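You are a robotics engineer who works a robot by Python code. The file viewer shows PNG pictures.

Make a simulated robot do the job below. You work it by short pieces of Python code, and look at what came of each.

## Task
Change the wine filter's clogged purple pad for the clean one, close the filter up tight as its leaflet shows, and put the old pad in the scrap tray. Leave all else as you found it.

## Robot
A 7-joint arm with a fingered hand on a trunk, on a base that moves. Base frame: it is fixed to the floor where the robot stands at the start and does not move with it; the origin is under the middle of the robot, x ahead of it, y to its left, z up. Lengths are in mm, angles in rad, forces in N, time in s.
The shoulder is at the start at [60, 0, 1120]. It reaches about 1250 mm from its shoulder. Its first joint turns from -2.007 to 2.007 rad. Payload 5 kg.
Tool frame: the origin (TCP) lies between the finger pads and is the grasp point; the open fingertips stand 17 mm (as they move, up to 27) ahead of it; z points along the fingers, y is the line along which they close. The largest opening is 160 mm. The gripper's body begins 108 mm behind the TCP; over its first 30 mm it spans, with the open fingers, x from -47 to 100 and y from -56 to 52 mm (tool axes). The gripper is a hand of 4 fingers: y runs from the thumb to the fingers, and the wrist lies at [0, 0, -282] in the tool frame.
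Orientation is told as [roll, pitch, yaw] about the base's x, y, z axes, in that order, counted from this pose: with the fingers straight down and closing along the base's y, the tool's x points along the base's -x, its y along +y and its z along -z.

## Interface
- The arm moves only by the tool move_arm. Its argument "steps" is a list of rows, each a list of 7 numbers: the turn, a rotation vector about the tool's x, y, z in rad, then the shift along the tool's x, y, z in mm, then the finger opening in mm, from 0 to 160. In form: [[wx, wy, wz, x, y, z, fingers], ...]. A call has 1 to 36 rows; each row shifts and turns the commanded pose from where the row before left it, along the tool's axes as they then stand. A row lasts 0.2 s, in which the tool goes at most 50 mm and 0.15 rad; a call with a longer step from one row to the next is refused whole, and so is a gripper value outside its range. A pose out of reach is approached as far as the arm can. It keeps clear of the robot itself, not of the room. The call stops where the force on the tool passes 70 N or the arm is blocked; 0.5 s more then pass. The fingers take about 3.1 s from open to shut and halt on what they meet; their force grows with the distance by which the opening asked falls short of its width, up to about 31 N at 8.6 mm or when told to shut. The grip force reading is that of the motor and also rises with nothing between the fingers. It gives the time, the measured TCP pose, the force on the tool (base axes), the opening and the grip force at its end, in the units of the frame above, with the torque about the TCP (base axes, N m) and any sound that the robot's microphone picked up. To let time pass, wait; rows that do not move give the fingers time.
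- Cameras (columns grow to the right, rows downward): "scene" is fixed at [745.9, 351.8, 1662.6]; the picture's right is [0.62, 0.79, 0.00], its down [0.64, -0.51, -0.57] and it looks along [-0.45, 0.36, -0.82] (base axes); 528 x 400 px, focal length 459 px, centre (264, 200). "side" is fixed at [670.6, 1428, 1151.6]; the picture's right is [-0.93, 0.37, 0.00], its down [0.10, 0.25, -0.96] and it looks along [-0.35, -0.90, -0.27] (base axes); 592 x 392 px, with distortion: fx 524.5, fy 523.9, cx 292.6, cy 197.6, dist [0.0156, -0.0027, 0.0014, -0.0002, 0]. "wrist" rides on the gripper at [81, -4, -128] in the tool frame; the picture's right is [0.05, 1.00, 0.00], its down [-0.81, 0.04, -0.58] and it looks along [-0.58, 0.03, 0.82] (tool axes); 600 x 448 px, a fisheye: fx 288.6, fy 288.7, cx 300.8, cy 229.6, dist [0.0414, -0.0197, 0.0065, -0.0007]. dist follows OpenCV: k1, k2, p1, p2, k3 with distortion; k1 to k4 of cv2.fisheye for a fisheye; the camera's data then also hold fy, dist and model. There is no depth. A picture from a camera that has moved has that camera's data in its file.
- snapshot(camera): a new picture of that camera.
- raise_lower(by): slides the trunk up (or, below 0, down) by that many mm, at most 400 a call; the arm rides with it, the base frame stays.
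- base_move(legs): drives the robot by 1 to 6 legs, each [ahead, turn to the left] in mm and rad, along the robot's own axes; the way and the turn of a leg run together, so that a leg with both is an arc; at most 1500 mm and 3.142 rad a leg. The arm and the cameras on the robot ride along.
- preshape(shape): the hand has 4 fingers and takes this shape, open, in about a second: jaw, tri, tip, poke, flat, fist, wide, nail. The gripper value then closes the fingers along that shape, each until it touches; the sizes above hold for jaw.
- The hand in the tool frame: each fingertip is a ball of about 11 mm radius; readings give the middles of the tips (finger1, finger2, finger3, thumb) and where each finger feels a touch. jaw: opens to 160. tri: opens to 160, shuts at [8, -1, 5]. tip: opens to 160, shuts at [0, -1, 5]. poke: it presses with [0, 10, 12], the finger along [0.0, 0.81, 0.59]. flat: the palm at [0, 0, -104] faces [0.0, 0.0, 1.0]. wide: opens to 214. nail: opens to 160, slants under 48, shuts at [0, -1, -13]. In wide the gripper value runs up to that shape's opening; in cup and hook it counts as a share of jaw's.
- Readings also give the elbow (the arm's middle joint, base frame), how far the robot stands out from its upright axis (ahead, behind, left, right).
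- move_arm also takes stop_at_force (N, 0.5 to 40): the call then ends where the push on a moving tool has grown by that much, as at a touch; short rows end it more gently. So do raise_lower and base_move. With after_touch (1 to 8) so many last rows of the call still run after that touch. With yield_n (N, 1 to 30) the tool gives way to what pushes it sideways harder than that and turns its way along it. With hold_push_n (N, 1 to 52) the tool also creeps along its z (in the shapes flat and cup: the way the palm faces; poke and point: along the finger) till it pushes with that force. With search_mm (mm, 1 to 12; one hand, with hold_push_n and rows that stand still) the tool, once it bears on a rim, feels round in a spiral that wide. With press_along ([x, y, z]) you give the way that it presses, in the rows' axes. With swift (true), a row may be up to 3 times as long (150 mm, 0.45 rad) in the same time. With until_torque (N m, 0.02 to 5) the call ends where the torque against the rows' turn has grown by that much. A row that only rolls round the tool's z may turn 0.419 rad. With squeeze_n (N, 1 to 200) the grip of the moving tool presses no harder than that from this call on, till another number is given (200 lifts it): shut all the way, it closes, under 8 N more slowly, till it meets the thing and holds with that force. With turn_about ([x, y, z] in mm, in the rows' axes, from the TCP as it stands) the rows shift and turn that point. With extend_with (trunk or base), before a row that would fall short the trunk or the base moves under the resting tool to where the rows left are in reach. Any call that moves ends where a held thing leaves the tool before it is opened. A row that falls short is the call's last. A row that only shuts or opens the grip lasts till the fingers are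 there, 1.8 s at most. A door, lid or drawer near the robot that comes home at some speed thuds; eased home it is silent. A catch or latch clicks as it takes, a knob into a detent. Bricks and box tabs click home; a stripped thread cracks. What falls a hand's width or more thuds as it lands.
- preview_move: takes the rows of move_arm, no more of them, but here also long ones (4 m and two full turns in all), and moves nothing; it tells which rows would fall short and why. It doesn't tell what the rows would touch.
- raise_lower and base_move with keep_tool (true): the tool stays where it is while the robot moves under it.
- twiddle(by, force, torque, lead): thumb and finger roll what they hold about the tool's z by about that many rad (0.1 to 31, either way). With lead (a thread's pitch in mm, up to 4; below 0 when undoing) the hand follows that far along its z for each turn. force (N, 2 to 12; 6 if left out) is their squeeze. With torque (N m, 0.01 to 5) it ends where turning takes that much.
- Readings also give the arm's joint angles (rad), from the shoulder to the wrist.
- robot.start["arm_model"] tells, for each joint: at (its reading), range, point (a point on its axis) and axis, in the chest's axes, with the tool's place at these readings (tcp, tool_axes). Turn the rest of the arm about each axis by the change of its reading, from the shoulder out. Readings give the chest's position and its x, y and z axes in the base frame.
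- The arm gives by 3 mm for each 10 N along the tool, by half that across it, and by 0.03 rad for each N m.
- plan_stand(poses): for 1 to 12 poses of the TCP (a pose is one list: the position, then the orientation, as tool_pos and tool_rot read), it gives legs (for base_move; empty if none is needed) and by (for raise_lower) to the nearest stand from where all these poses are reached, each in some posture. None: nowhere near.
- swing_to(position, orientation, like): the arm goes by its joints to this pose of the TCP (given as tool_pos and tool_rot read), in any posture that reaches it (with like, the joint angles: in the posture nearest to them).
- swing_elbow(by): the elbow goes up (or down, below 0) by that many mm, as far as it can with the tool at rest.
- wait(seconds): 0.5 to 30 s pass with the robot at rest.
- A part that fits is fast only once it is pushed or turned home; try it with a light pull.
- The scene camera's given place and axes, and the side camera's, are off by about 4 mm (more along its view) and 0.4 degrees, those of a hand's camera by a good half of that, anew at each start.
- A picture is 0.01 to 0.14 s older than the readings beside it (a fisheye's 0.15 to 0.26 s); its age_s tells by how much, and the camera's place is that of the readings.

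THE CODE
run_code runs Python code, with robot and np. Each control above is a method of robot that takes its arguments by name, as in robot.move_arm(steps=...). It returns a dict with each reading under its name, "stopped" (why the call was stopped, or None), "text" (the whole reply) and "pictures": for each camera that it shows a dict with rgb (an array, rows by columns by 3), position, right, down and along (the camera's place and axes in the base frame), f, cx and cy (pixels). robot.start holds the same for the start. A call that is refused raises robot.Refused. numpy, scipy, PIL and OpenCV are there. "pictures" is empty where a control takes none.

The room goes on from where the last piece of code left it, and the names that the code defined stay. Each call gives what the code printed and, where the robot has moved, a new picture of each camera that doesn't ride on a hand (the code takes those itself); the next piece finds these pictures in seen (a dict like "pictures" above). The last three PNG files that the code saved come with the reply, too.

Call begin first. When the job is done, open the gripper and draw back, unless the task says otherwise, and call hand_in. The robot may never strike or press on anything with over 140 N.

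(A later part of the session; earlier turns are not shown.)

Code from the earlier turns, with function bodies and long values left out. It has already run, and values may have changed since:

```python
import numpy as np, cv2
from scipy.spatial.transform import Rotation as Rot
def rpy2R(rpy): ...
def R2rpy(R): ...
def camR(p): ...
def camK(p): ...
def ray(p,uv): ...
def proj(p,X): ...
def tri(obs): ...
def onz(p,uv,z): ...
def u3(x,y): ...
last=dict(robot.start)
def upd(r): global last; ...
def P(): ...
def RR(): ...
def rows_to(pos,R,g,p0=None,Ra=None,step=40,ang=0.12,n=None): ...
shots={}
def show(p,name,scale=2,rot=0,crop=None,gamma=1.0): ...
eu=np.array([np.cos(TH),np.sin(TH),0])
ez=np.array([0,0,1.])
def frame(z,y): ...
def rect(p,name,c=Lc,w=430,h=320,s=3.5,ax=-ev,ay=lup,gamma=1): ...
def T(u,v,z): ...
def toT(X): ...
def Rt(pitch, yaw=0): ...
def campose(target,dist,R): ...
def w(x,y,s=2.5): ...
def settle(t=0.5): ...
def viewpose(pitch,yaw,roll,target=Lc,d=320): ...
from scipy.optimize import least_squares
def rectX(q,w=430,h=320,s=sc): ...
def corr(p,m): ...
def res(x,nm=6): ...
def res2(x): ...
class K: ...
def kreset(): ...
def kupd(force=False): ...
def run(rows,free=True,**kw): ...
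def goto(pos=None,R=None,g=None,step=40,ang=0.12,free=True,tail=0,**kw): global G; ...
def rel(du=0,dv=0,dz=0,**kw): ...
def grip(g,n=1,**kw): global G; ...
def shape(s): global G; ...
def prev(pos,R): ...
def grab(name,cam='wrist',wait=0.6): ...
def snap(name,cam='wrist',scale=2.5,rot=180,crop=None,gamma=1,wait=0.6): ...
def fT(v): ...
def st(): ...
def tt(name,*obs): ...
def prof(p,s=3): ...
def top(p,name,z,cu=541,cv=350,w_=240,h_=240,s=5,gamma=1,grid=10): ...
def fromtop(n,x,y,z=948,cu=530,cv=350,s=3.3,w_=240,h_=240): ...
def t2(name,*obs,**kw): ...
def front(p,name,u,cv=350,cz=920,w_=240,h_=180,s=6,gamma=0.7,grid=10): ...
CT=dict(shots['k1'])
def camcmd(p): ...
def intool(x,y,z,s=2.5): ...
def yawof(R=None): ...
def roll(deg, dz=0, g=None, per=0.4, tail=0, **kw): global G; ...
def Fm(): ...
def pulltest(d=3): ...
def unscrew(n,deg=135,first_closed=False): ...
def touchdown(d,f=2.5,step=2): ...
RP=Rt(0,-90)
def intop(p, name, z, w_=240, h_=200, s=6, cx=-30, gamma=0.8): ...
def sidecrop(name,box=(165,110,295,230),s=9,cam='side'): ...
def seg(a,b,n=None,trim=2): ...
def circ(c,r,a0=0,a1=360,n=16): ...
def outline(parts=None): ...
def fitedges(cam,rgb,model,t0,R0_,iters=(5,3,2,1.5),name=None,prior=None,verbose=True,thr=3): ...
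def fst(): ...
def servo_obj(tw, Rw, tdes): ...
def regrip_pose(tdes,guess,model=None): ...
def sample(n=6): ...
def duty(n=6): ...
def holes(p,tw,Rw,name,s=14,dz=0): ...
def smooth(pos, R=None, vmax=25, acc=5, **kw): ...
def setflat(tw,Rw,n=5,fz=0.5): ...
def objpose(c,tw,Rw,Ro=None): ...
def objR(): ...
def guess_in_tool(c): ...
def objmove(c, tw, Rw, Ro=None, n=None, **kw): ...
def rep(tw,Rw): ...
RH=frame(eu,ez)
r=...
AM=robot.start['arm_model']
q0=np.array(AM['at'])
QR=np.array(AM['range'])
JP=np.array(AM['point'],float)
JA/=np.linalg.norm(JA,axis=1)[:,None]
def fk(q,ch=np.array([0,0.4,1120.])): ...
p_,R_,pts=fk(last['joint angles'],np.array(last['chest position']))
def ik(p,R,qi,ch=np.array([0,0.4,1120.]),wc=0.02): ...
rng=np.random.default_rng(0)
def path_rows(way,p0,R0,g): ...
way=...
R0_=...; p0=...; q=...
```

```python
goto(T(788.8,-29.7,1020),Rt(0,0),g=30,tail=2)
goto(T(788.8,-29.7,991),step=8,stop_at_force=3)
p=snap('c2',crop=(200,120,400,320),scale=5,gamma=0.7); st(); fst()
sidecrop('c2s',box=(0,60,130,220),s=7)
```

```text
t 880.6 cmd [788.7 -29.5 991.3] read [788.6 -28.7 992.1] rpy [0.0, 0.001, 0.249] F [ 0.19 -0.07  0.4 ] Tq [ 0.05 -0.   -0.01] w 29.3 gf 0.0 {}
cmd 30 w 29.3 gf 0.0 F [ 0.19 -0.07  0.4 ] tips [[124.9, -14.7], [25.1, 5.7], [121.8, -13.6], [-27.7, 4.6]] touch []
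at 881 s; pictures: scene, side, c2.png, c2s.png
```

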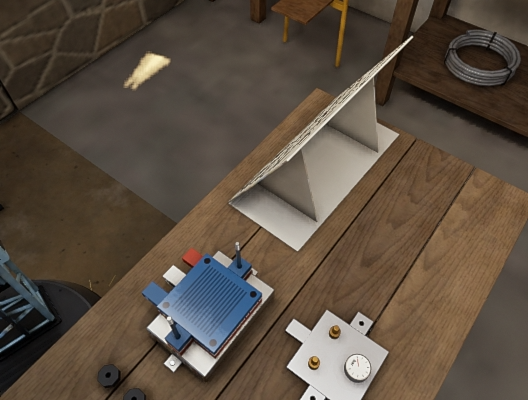

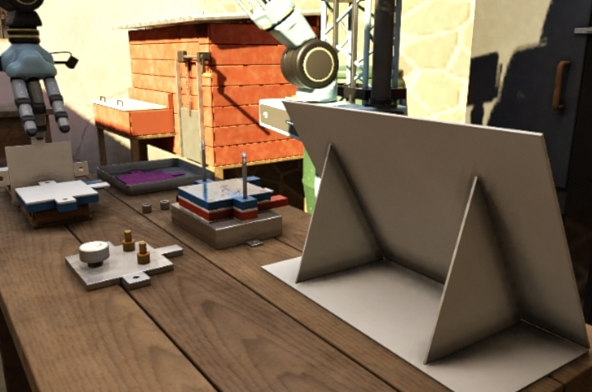

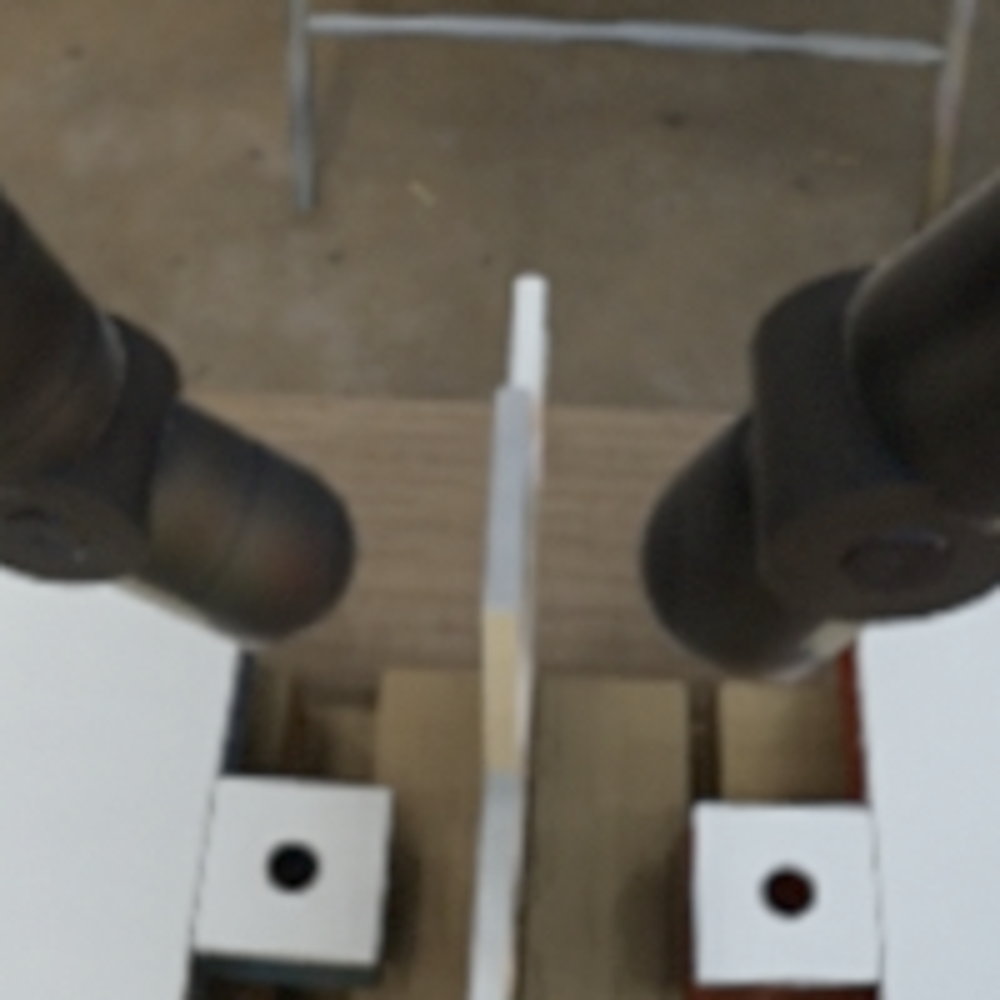

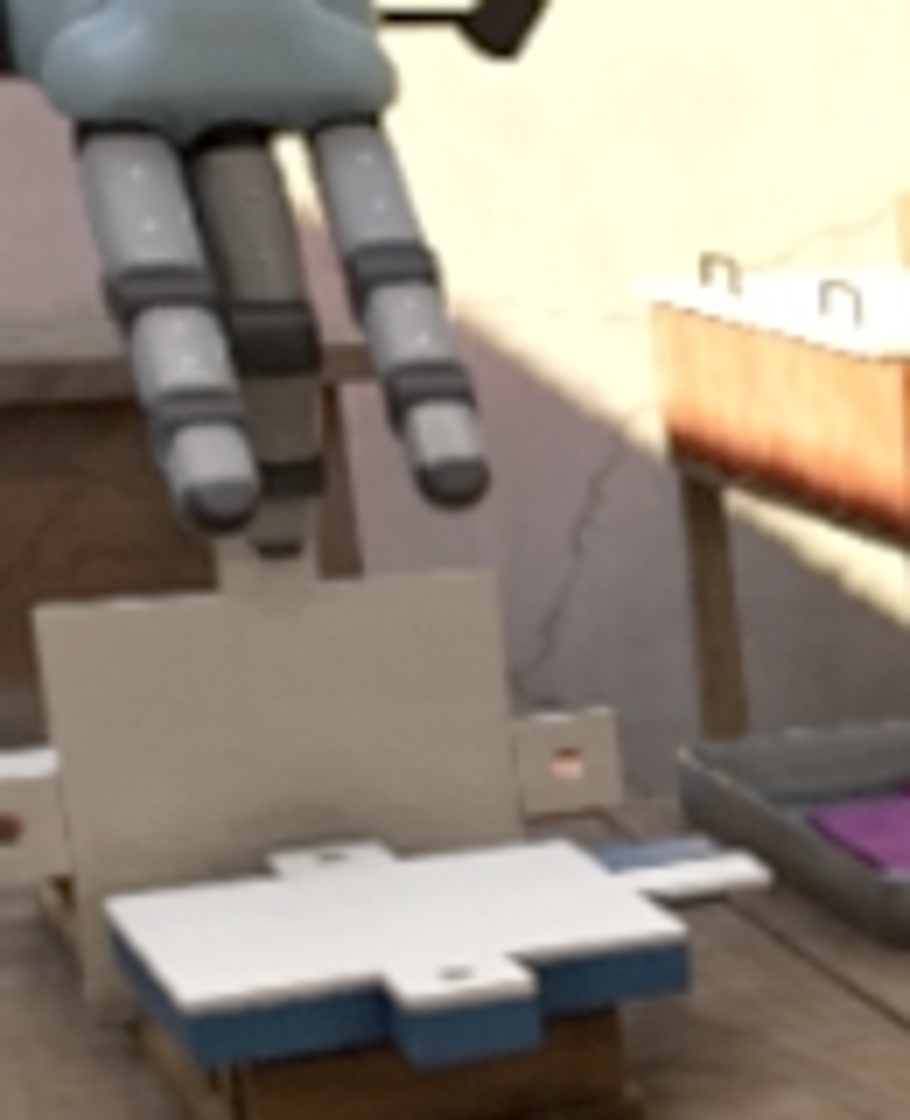

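```python
rel(dv=-0.4,dz=0.5)
grip(10); fst(); grip(0,squeeze_n=20); settle(0.5); fst(); duty(4)
r=rel(dz=12,step=3,stop_at_force=4); settle(0.5); st(); fst()
p=snap('c3',crop=(200,20,400,320),scale=4,gamma=0.7)
sidecrop('c3s',box=(0,60,130,220),s=7)
```

```text
cmd 10 w 8.5 gf 0.0 F [ 0.08 -0.07 -0.06] tips [[124.9, -14.7], [14.5, 6.2], [122.2, -12.2], [-15.0, 3.7]] touch []
cmd 0 w 0.8 gf 20.7 F [ 0.13  0.31 -0.42] tips [[109.6, -3.0], [9.2, 6.5], [105.8, 0.2], [-10.6, 2.9]] touch [None, [1.7, 5.0], None, [-2.3, 3.8]]
touch [2, 2, 2, 2] Fz [0.5, -0.3, -0.4, -1.0] w 0.8 gf 20.0 tipsum 80.9
t 886.7 cmd [ 788.9  -29.7 1003.6] read [ 789.6  -28.9 1003.1] rpy [0.001, 0.001, 0.249] F [-0.16  0.56 -0.24] Tq [0.07 0.   0.  ] w 0.8 gf 19.8 {'touch': [None, [-0.5, 2.0, 5.5], None, [-0.6, -1.5, 2.8]]}
cmd 0 w 0.8 gf 19.8 F [-0.16  0.56 -0.24] tips [[94.8, 4.0], [9.2, 6.5], [106.8, -0.5], [-10.6, 2.9]] touch [None, [2.0, 5.5], None, [-1.5, 2.8]]
at 887 s; pictures: scene, side, c3.png, c3s.png
```

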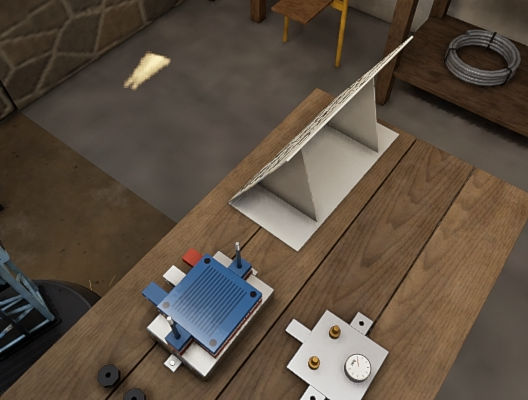

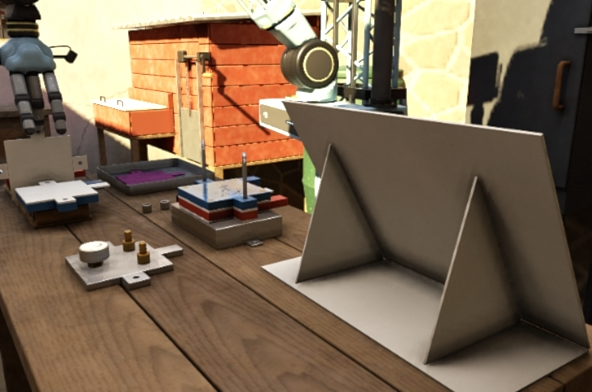

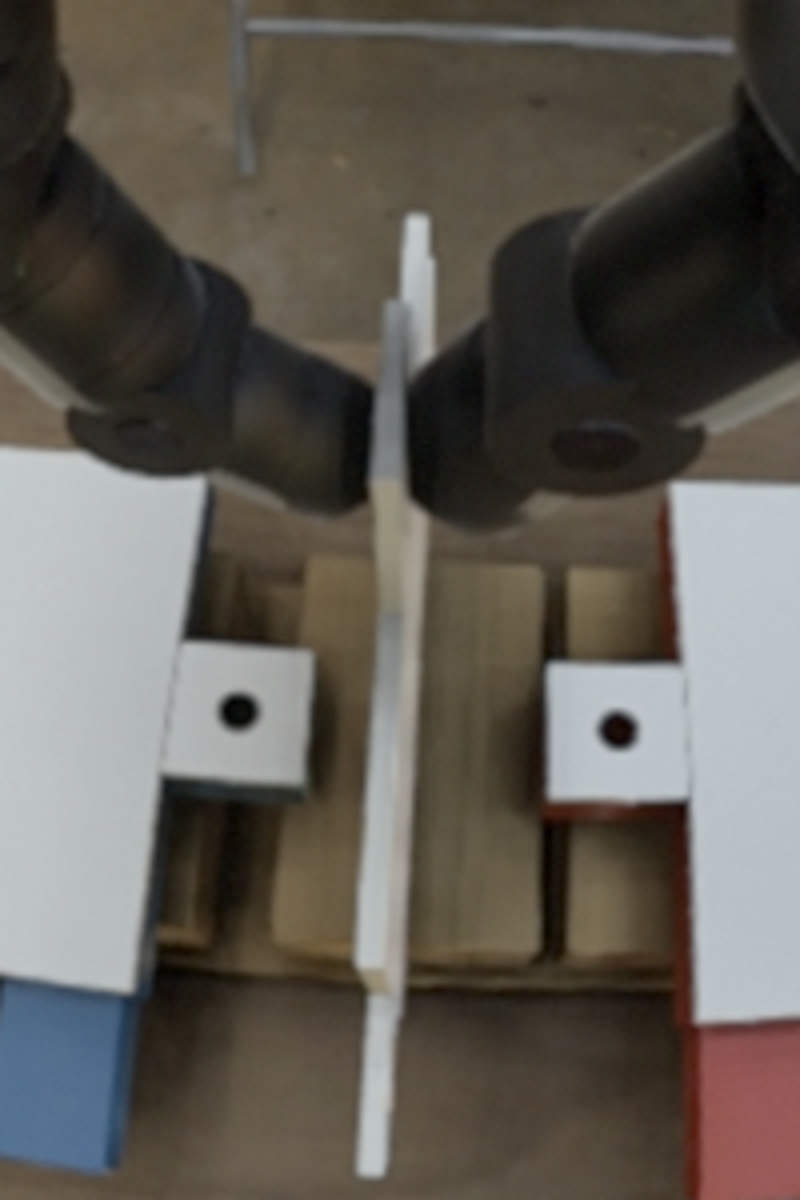

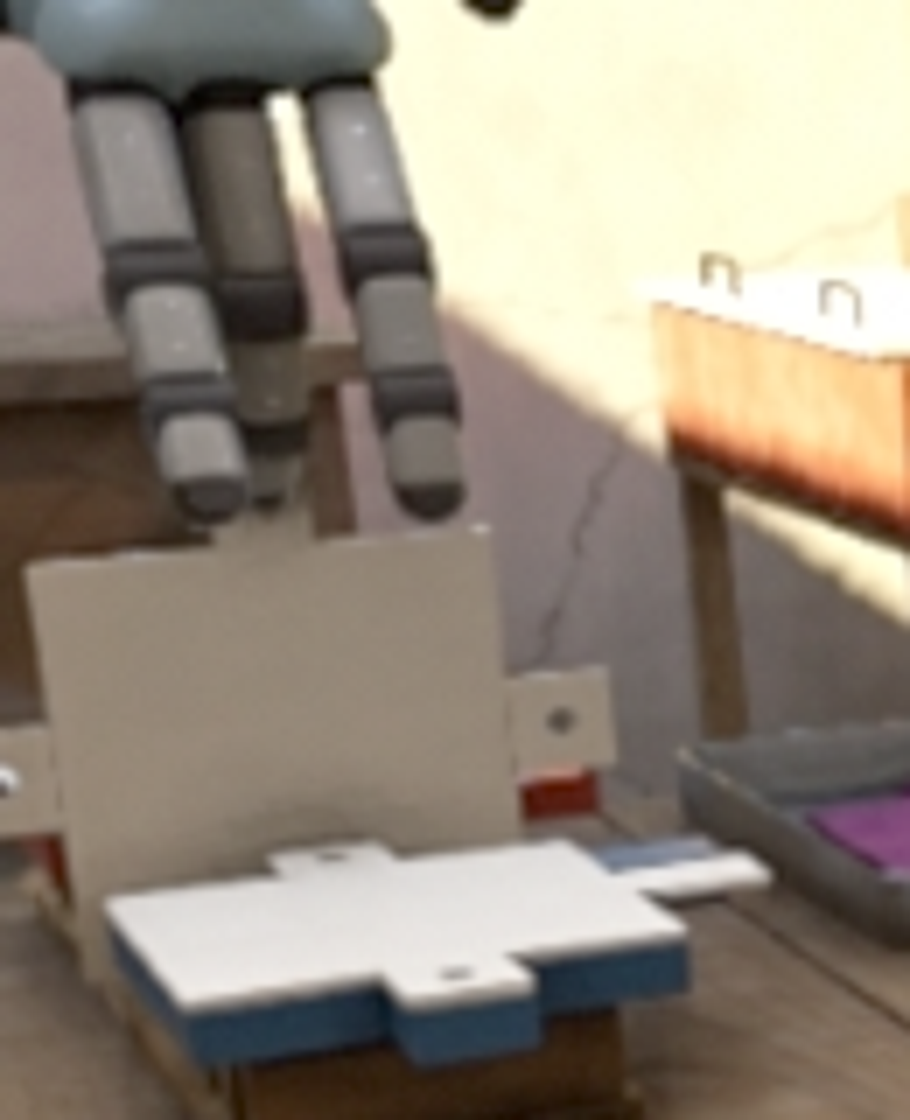

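```python
r=rel(dz=40,step=5,stop_at_force=4); settle(0.5); st(); fst()
if not r['stopped']:
    smooth(K.p+T(0,0,45),vmax=12,acc=3)
p=snap('c4',crop=(200,20,400,320),scale=4,gamma=0.7); st(); fst()
sidecrop('c4s',box=(0,30,130,190),s=7)
```

```text
t 889.8 cmd [ 789.1  -29.3 1043.5] read [ 789.9  -28.  1043. ] rpy [0.0, 0.001, 0.249] F [ 0.02 -0.09 -0.28] Tq [-0.05 -0.02  0.02] w 1.0 gf 19.7 {'touch': [None, [-0.4, 2.3, 4.8], None, [-0.3, -0.4, 4.0]]}
cmd 0 w 1.0 gf 19.7 F [ 0.02 -0.09 -0.28] tips [[94.8, 4.0], [10.0, 6.2], [108.2, -1.4], [-10.6, 2.9]] touch [None, [2.3, 4.8], None, [-0.4, 4.0]]
t 892.7 cmd [ 789.2  -29.5 1088.7] read [ 789.4  -30.  1089. ] rpy [0.0, 0.001, 0.249] F [ 0.03 -0.31  0.02] Tq [0.   0.02 0.02] w 1.0 gf 19.4 {'touch': [None, [0.3, 1.7, 4.6], None, [-0.1, -0.6, 4.6]]}
cmd 0 w 1.0 gf 19.4 F [ 0.03 -0.31  0.02] tips [[94.8, 4.0], [10.0, 6.2], [108.2, -1.4], [-10.6, 2.9]] touch [None, [1.7, 4.6], None, [-0.6, 4.6]]
at 893 s; pictures: scene, side, c4.png, c4s.png
```

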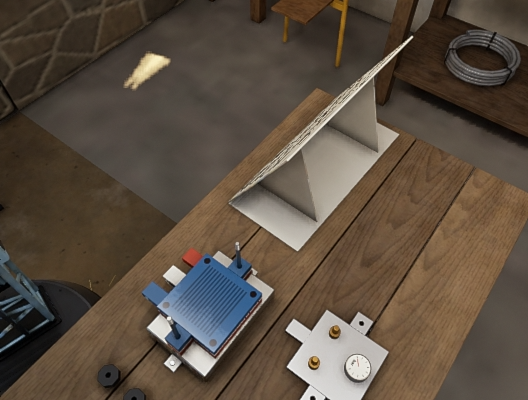

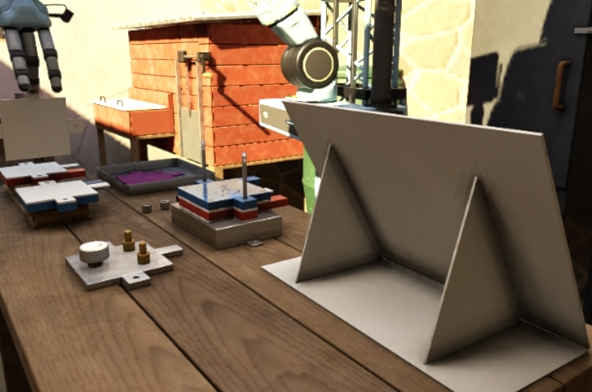

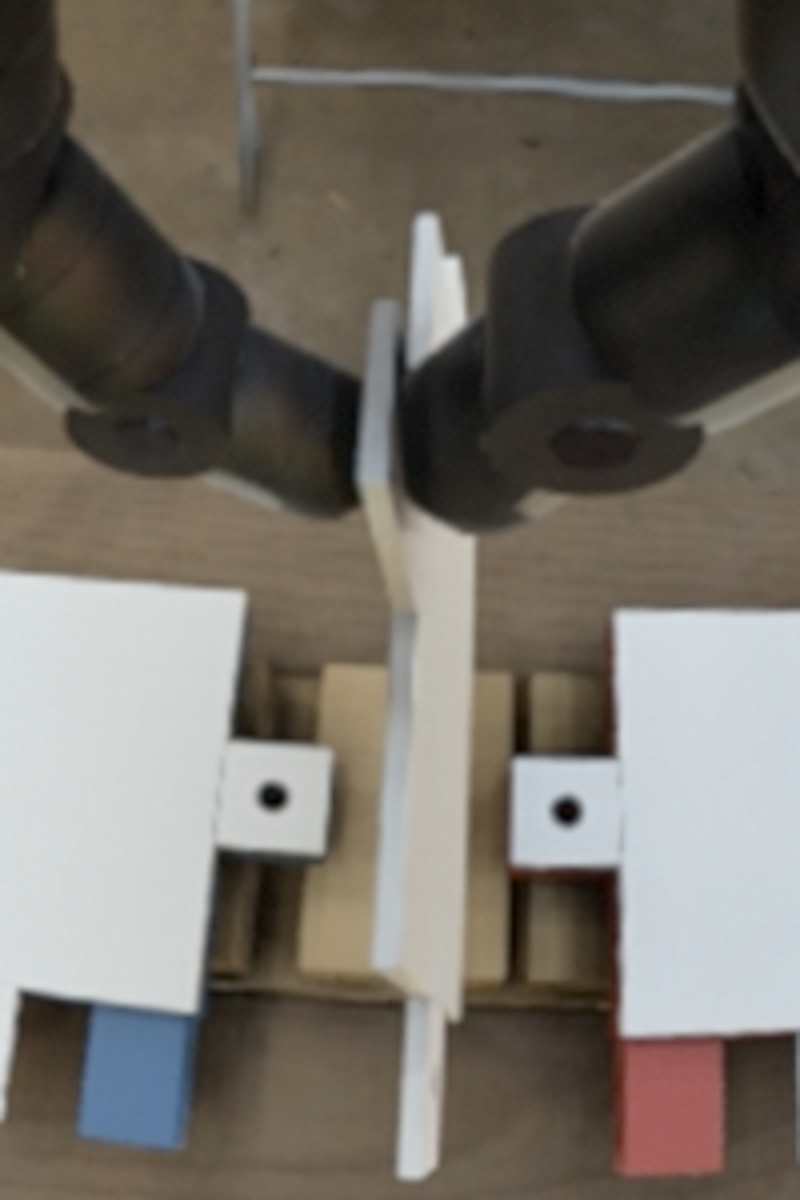

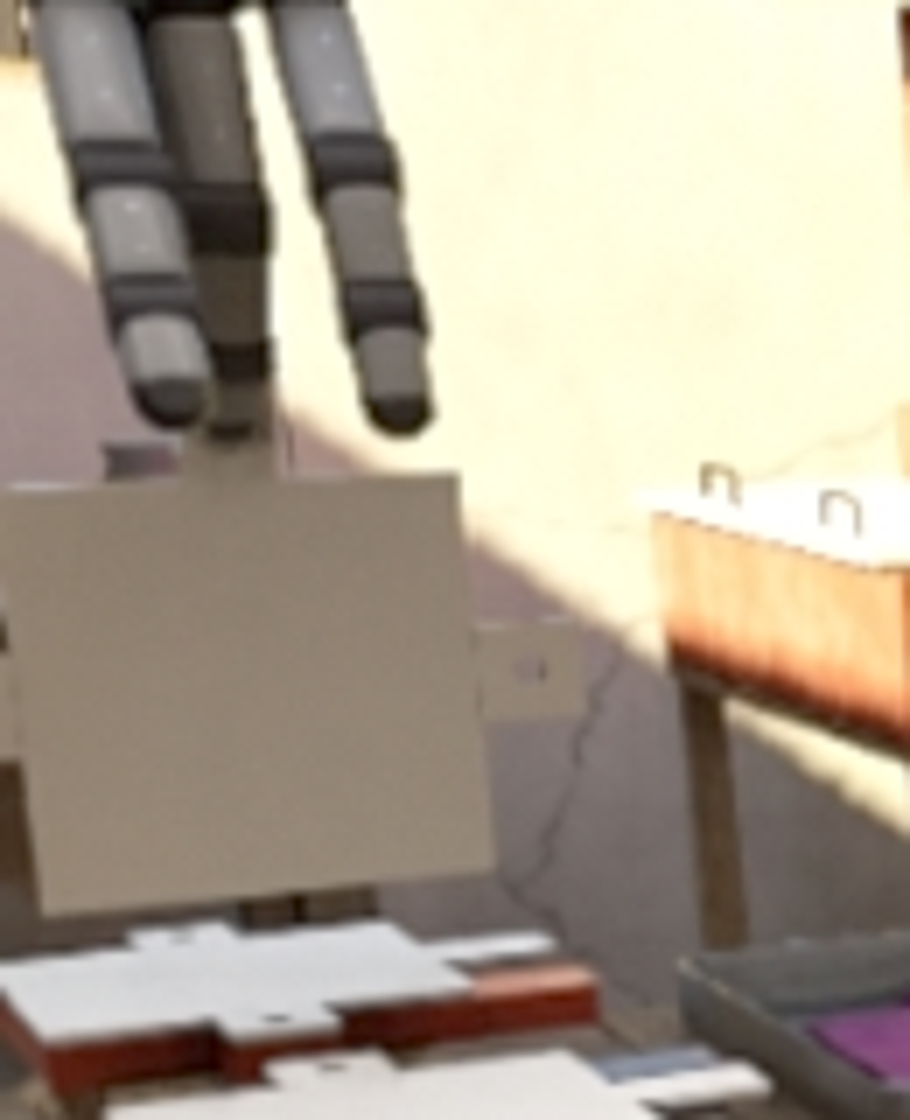

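```python
smooth(T(800,-14,1100),RP,vmax=12,acc=3); print(last['joint angles'],toT(last['elbow']))
RH45=frame(eu-ez,eu+ez)
smooth(T(815,-14,1100),RH45,vmax=12,acc=3); print(last['joint angles'],toT(last['elbow'])); fst()
p=snap('c5',crop=(200,20,400,320),scale=4,gamma=0.7)
```

```text
[-0.257, 0.557, -0.024, 1.417, 0.017, 1.168, -0.014] [ 358.2  -11.  1521.9]
[-0.262, 0.309, -0.019, 2.018, 0.019, 0.03, -0.014] [ 251.9   -8.5 1585.5]
cmd 0 w 1.1 gf 20.1 F [-0.24  0.27 -0.7 ] tips [[94.8, 4.0], [10.0, 6.2], [108.2, -1.4], [-10.6, 2.9]] touch [None, [1.7, 4.3], None, [-1.3, 4.3]]
at 902 s; pictures: scene, side, c5.png
```

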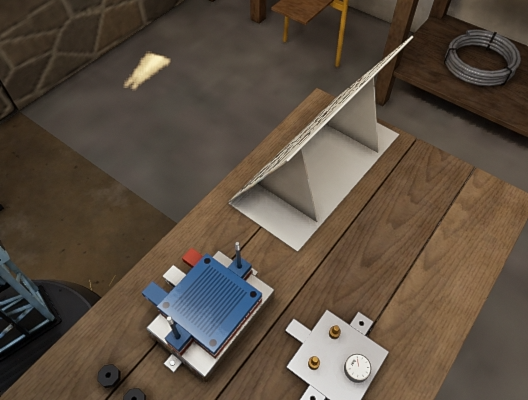

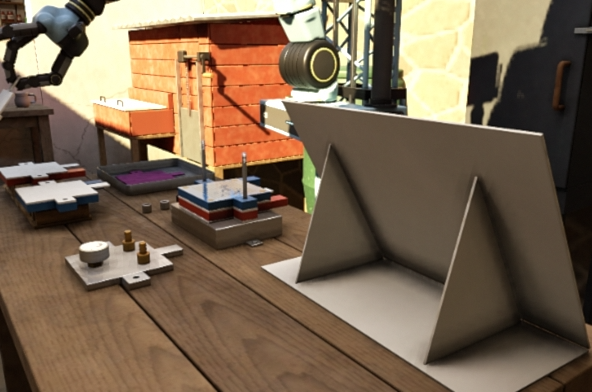

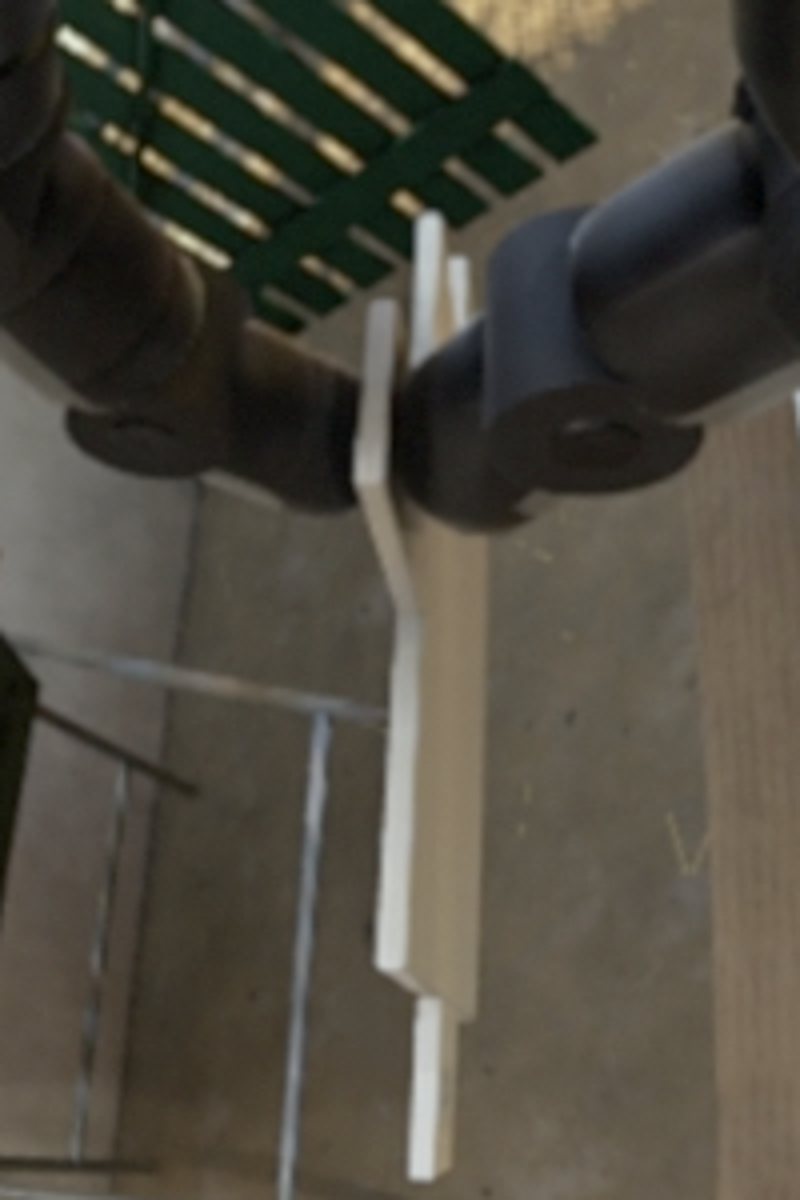

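```python
def RHp(a):  # tool z along +u, nose raised by a (rad)
    return frame(eu*np.cos(a)+ez*np.sin(a),ez*np.cos(a)-eu*np.sin(a))
smooth(T(830,-14,1100),RHp(0),vmax=12,acc=3); print(last['joint angles'],toT(last['elbow'])); fst()
smooth(T(740,220,1100),vmax=25,acc=3); print(last['joint angles'],toT(last['elbow']))
smooth(T(560,350,1100),vmax=25,acc=3); print(last['joint angles'],toT(last['elbow'])); fst()
p=snap('c6',crop=(200,20,400,320),scale=4,gamma=0.7)
```

```text
[-0.227, 0.557, 0.024, 2.257, 0.009, -1.237, -0.012] [ 359.1  -18.6 1523. ]
cmd 0 w 1.1 gf 19.9 F [ 0.36  0.63 -0.7 ] tips [[94.8, 4.0], [10.0, 6.2], [108.2, -1.4], [-10.6, 2.9]] touch [None, [2.5, 4.7], None, [-1.4, 3.0]]
[-0.576, 0.543, 0.227, 2.318, 0.541, -1.374, -0.246] [ 332.5   89.  1530.1]
[-0.881, 0.546, 0.435, 2.405, 0.986, -1.627, -0.311] [ 285.1  173.4 1527.5]
cmd 0 w 1.1 gf 19.7 F [-0.56 -0.58  0.  ] tips [[94.8, 4.0], [10.0, 6.2], [108.2, -1.4], [-10.6, 2.9]] touch [None, [1.7, 5.3], None, [-0.5, 4.3]]
at 915 s; pictures: scene, side, c6.png
```

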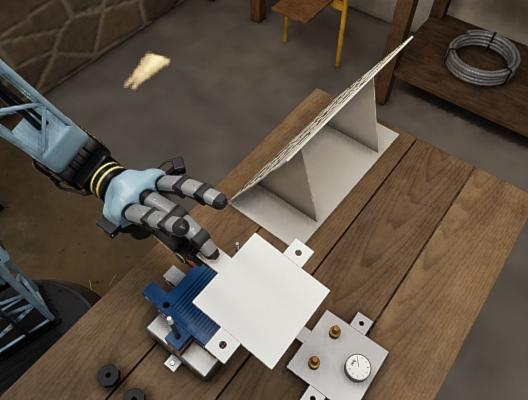

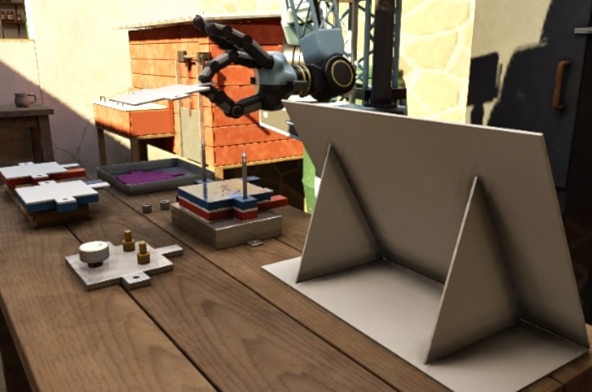

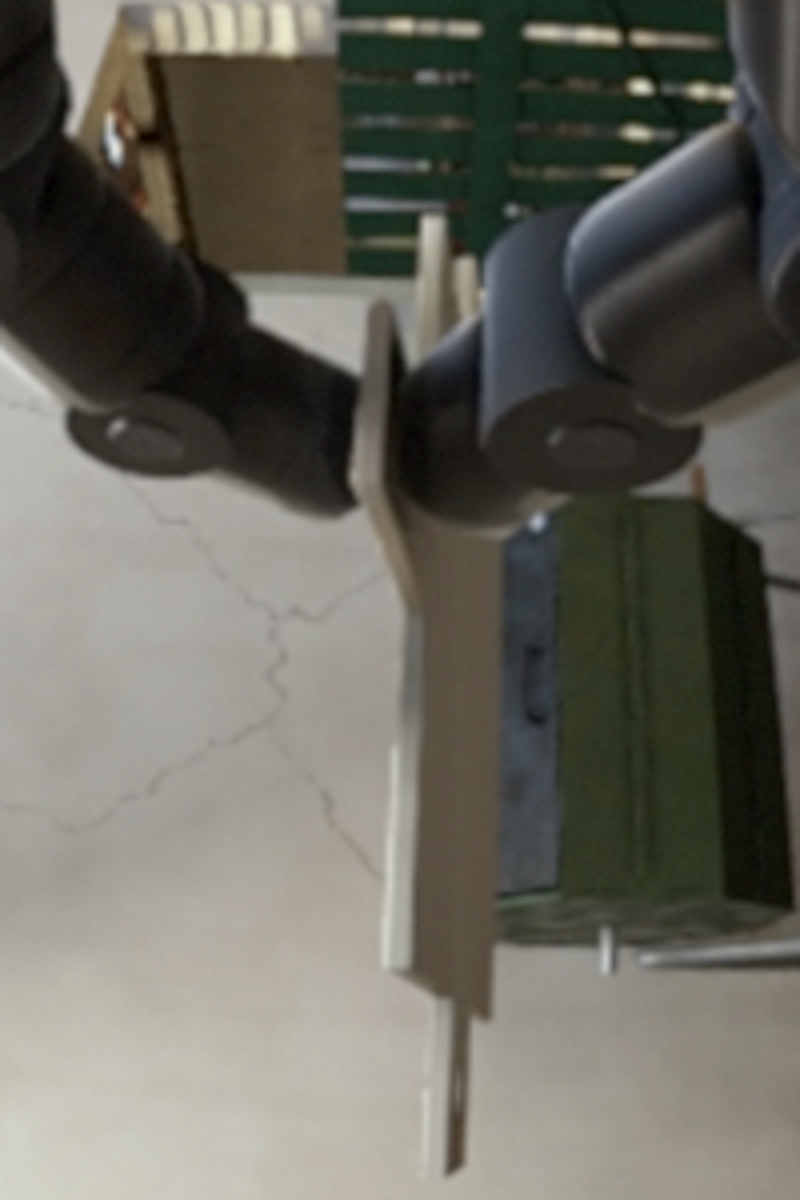

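```python
RB=np.array([[1,0,0],[0,0,-1],[0,1,0.]])
def rx(a): return Rot.from_rotvec([a,0,0]).as_matrix()
def wc(x,y,crop=(200,20,400,320),s=4): return (crop[2]-x/s-.5,crop[3]-y/s-.5)
def pnp(cam,pts,t0,R0_):
    X=np.array([a for a,b in pts],float);U=np.array([b for a,b in pts],float)
    f=lambda x:(proj(cam,X@(Rot.from_rotvec(x[:3]).as_matrix()@R0_).T+t0+x[3:])-U).ravel()
    s=least_squares(f,np.zeros(6),x_scale=[.01]*3+[1]*3); print('res',s.fun.round(1))
    return t0+s.x[3:],Rot.from_rotvec(s.x[:3]).as_matrix()@R0_
Rw=rx(0.19)@RB; tw=np.array([0,1.7,4.7])+Rw@np.array([0,90.5,0])
pts=[((-14,-105,2),wc(381,300)),((14,-105,2),wc(369,483)),((14,-65,2),wc(412,614)),((65,-65,2),wc(396,969)),((65,65,4),wc(491,1021)),((97,-16,2),wc(435,1177)),((97,16,4),wc(466,1166)),((-65,-65,2),wc(434,212)),((-97,-16,2),wc(467,256))]
tw,Rw=pnp(CT,pts,tw,Rw); print(tw,Rot.from_matrix(Rw@RB.T).as_rotvec())
MW=(seg([-14,-105,0],[14,-105,0],6)+seg([14,-105,0],[14,-65,0],6)+seg([14,-105,4],[14,-65,4],6)+seg([14,-65,0],[65,-65,0],12)+seg([65,-65,4],[65,-16,4],5)+seg([65,65,4],[15,65,4],14)+seg([65,-16,0],[97,-16,0],7)
    +seg([97,-16,4],[97,16,4],3)+seg([97,16,4],[70,16,4],6)+seg([97,-16,0],[97,-16,4],2,1)+seg([65,-65,0],[65,-65,4],2,1)+seg([-65,-65,0],[-65,-65,4],2,1)+seg([-97,-16,0],[-97,-16,4],2,1)+seg([-14,-105,0],[-14,-105,4],2,1)
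    +seg([-65,-65,0],[-35,-65,0],5)+seg([65,20,4],[65,65,4],3))
for n in('c4','c5','c6'):
    t_,R_=fitedges(CT,shots[n]['rgb'],MW,tw,Rw,iters=(4,2,1.2) if n!='c6' else (1.5,1.2),name='f'+n if n!='c4' else None,verbose=False); print(n,t_.round(1),Rot.from_matrix(R_@RB.T).as_rotvec().round(3))
tw,Rw=t_,R_
sc=seen['scene']; c=K.p+K.R@tw; Ro=K.R@Rw; print(toT(c),Rot.from_matrix(RP.T@Ro).as_rotvec())
t_,R_=fitedges(sc,sc['rgb'],outline()+circ([80.5,0,0],5,n=8)+circ([-80.5,0,0],5,n=8),c,Ro,name='fsc'); print(toT(t_),Rot.from_matrix(RP.T@R_).as_rotvec())
```

```text
res [-0.1  0.7  0.5 -0.3 -0.8 -0.4 -0.2  0.5 -0.3  0.4  0.4 -0.4  0.2 -0.1  0.  -0.7  0.3  0.4]
[ -0.13092353 -11.28735753  95.1560403 ] [ 0.15261509 -0.00466675  0.00532026]
c4 [ -1.3 -14.9  94.4] [ 0.181 -0.028  0.058]
c5 [ 0.3 -9.  95.6] [ 0.13  -0.004  0.008]
c6 [ -0.1 -11.7  95.9] [ 0.155 -0.006  0.014]
[ 656.1  349.4 1088.3] [0.15872287 0.01567545 0.00962539]
fit t [ 554.34  500.07 1100.01] rv [-1.8624 -2.3873  0.1889] inl 199 / 217 med 0.1
[ 658.6  351.6 1100. ] [ 0.16458842  0.0083335  -0.00223102]
at 915 s; pictures: fc5.png, fc6.png, fsc.png
```

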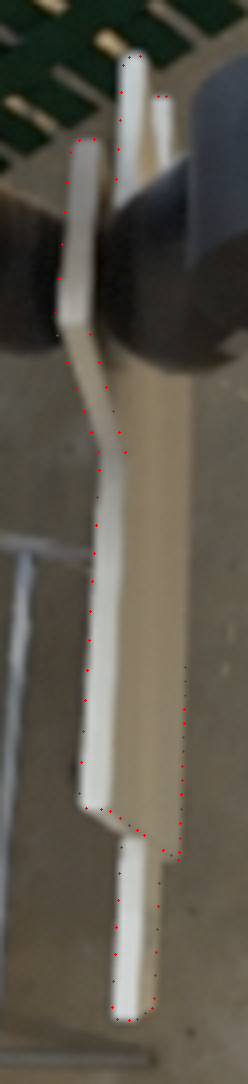

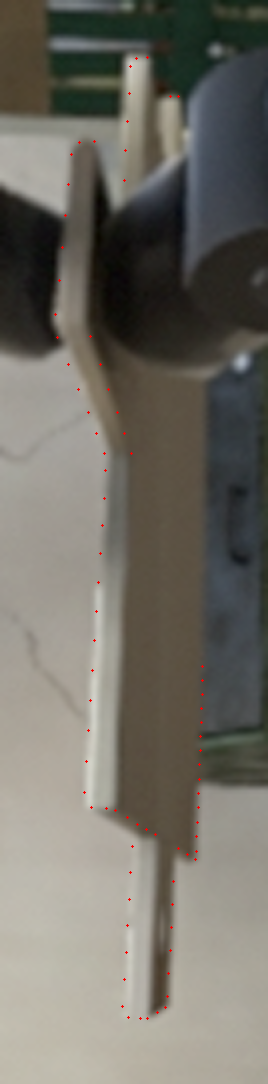

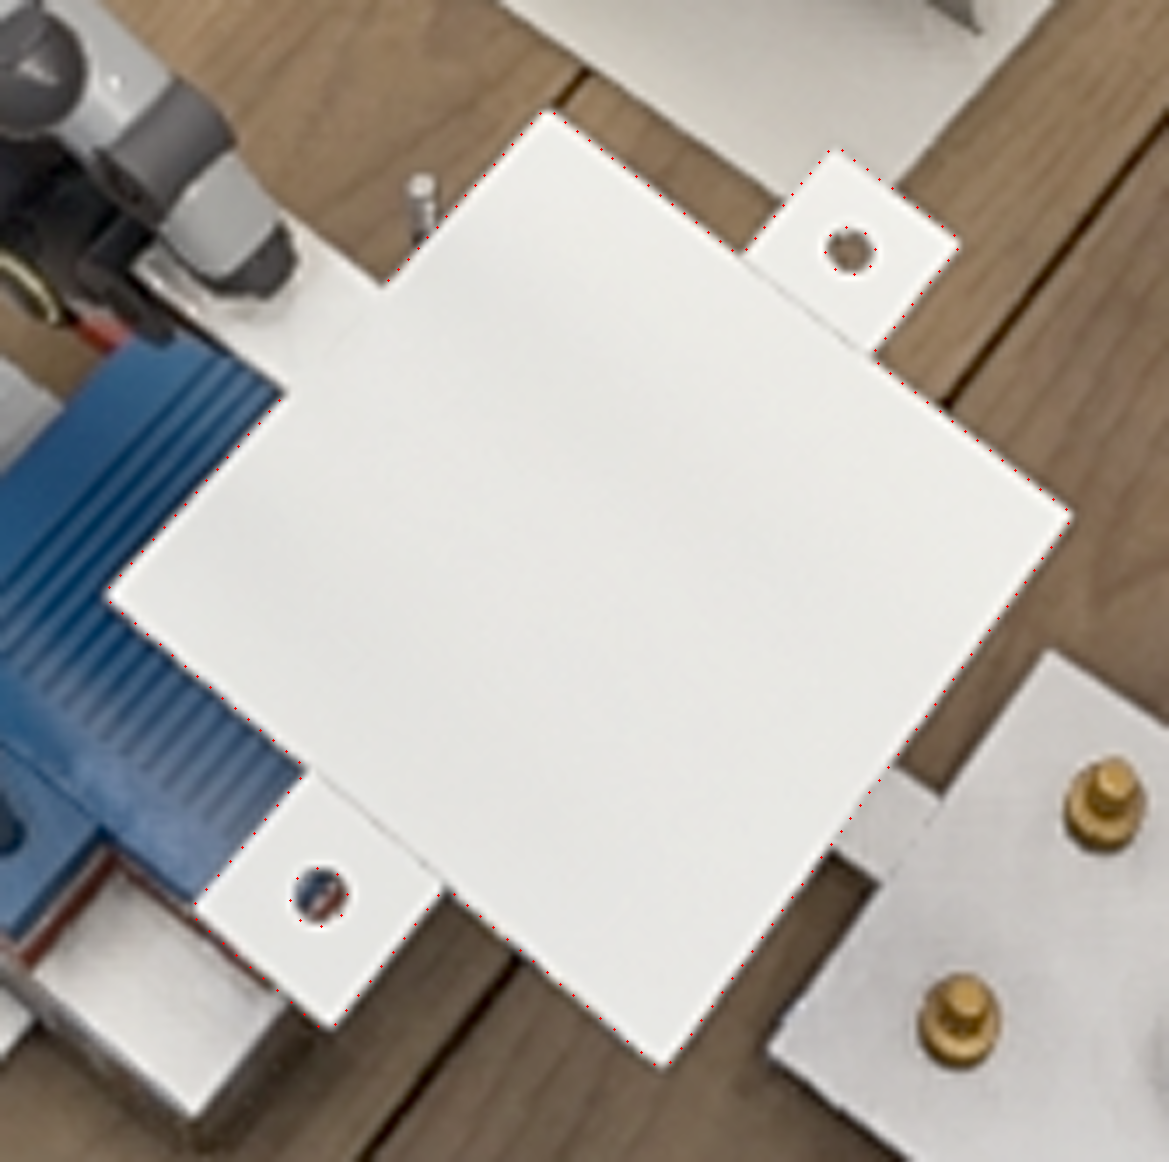

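```python
tw=np.array([-0.1,-11.6,95.7]); Rw=Rot.from_rotvec([0.155,-0.004,0.008]).as_matrix()@RB
Ro=RP@rx(0.05)
print(Rot.from_matrix(RP.T@K.R@Rw).as_rotvec(), 'check nose down: ', toT(100*Ro[:,1]))
pn,Rn=objpose(T(539,350.2,1030),tw,Rw,Ro); print(toT(pn))
print(robot.preview_move(steps=path_rows([(pn+T(0,0,30),Rn,6),(pn-T(0,0,115),Rn,6),(pn-T(40,0,115),Rn,2)],K.p,K.R,0))['text'])
```

```text
[0.15827354 0.00970826 0.00712871] check nose down:  [99.9  0.  -5. ]
[ 442.6  349.9 1031.5]
every row is in reach
fingertips at the last pose, as now bent (base frame): [[294.0, 466.0, 1010.0], [312.0, 438.0, 926.0], [302.0, 406.0, 1023.0], [311.0, 438.0, 905.0]]
at 915 s; pictures: scene, side
```

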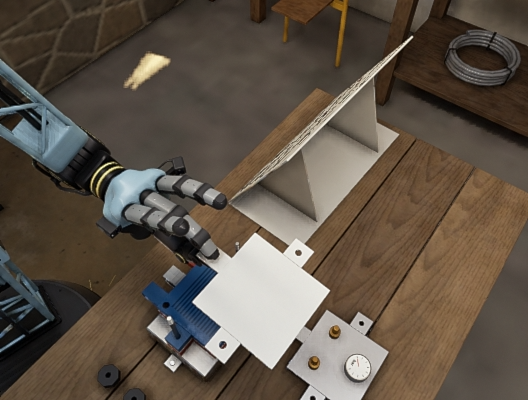

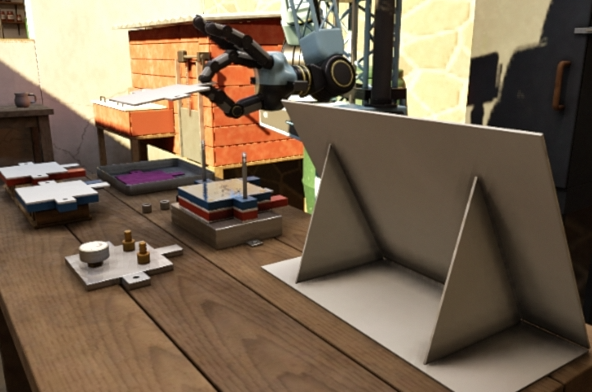

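```python
shots['sc_bare']=shots['sc']
smooth(pn+T(0,0,30),Rn,vmax=20,acc=3); print(last['joint angles'],toT(last['elbow']))
smooth(pn+T(0,0,-30),Rn,vmax=12,acc=3); print(last['joint angles'],toT(last['elbow'])); 
p=snap('c7',rot=90,scale=2.5,gamma=0.7); st(); fst()
t_,R_=fitedges(CT,p['rgb'],MW,tw,Rw,iters=(2,1.2),verbose=False); print(t_.round(1),Rot.from_matrix(R_@RB.T).as_rotvec().round(3))
p=snap('c7s','scene',scale=8,crop=(130,210,290,380),gamma=0.8,wait=0)
```

```text
[-1.374, 0.663, 0.169, 2.496, 1.255, -1.777, -0.031] [ 197.3  293.4 1491.8]
[-1.497, 0.812, 0.038, 2.454, 1.292, -1.737, 0.105] [ 175.   359.6 1435.1]
t 921.2 cmd [ 442.6  350.3 1001.4] read [ 442.7  351.3 1001.3] rpy [1.674, -0.009, -1.324] F [ 0.25  0.01 -0.16] Tq [-0.02  0.03  0.06] w 1.1 gf 19.9 {'touch': [None, [-0.3, 1.8, 4.7], None, [-0.6, 0.2, 3.9]]}
cmd 0 w 1.1 gf 19.9 F [ 0.25  0.01 -0.16] tips [[94.8, 4.0], [10.0, 6.2], [108.2, -1.4], [-10.6, 2.9]] touch [None, [1.8, 4.7], None, [0.2, 3.9]]
[ -0.5 -11.5  95.3] [ 0.15  -0.025 -0.002]
at 921 s; pictures: scene, side, c7.png, c7s.png
```

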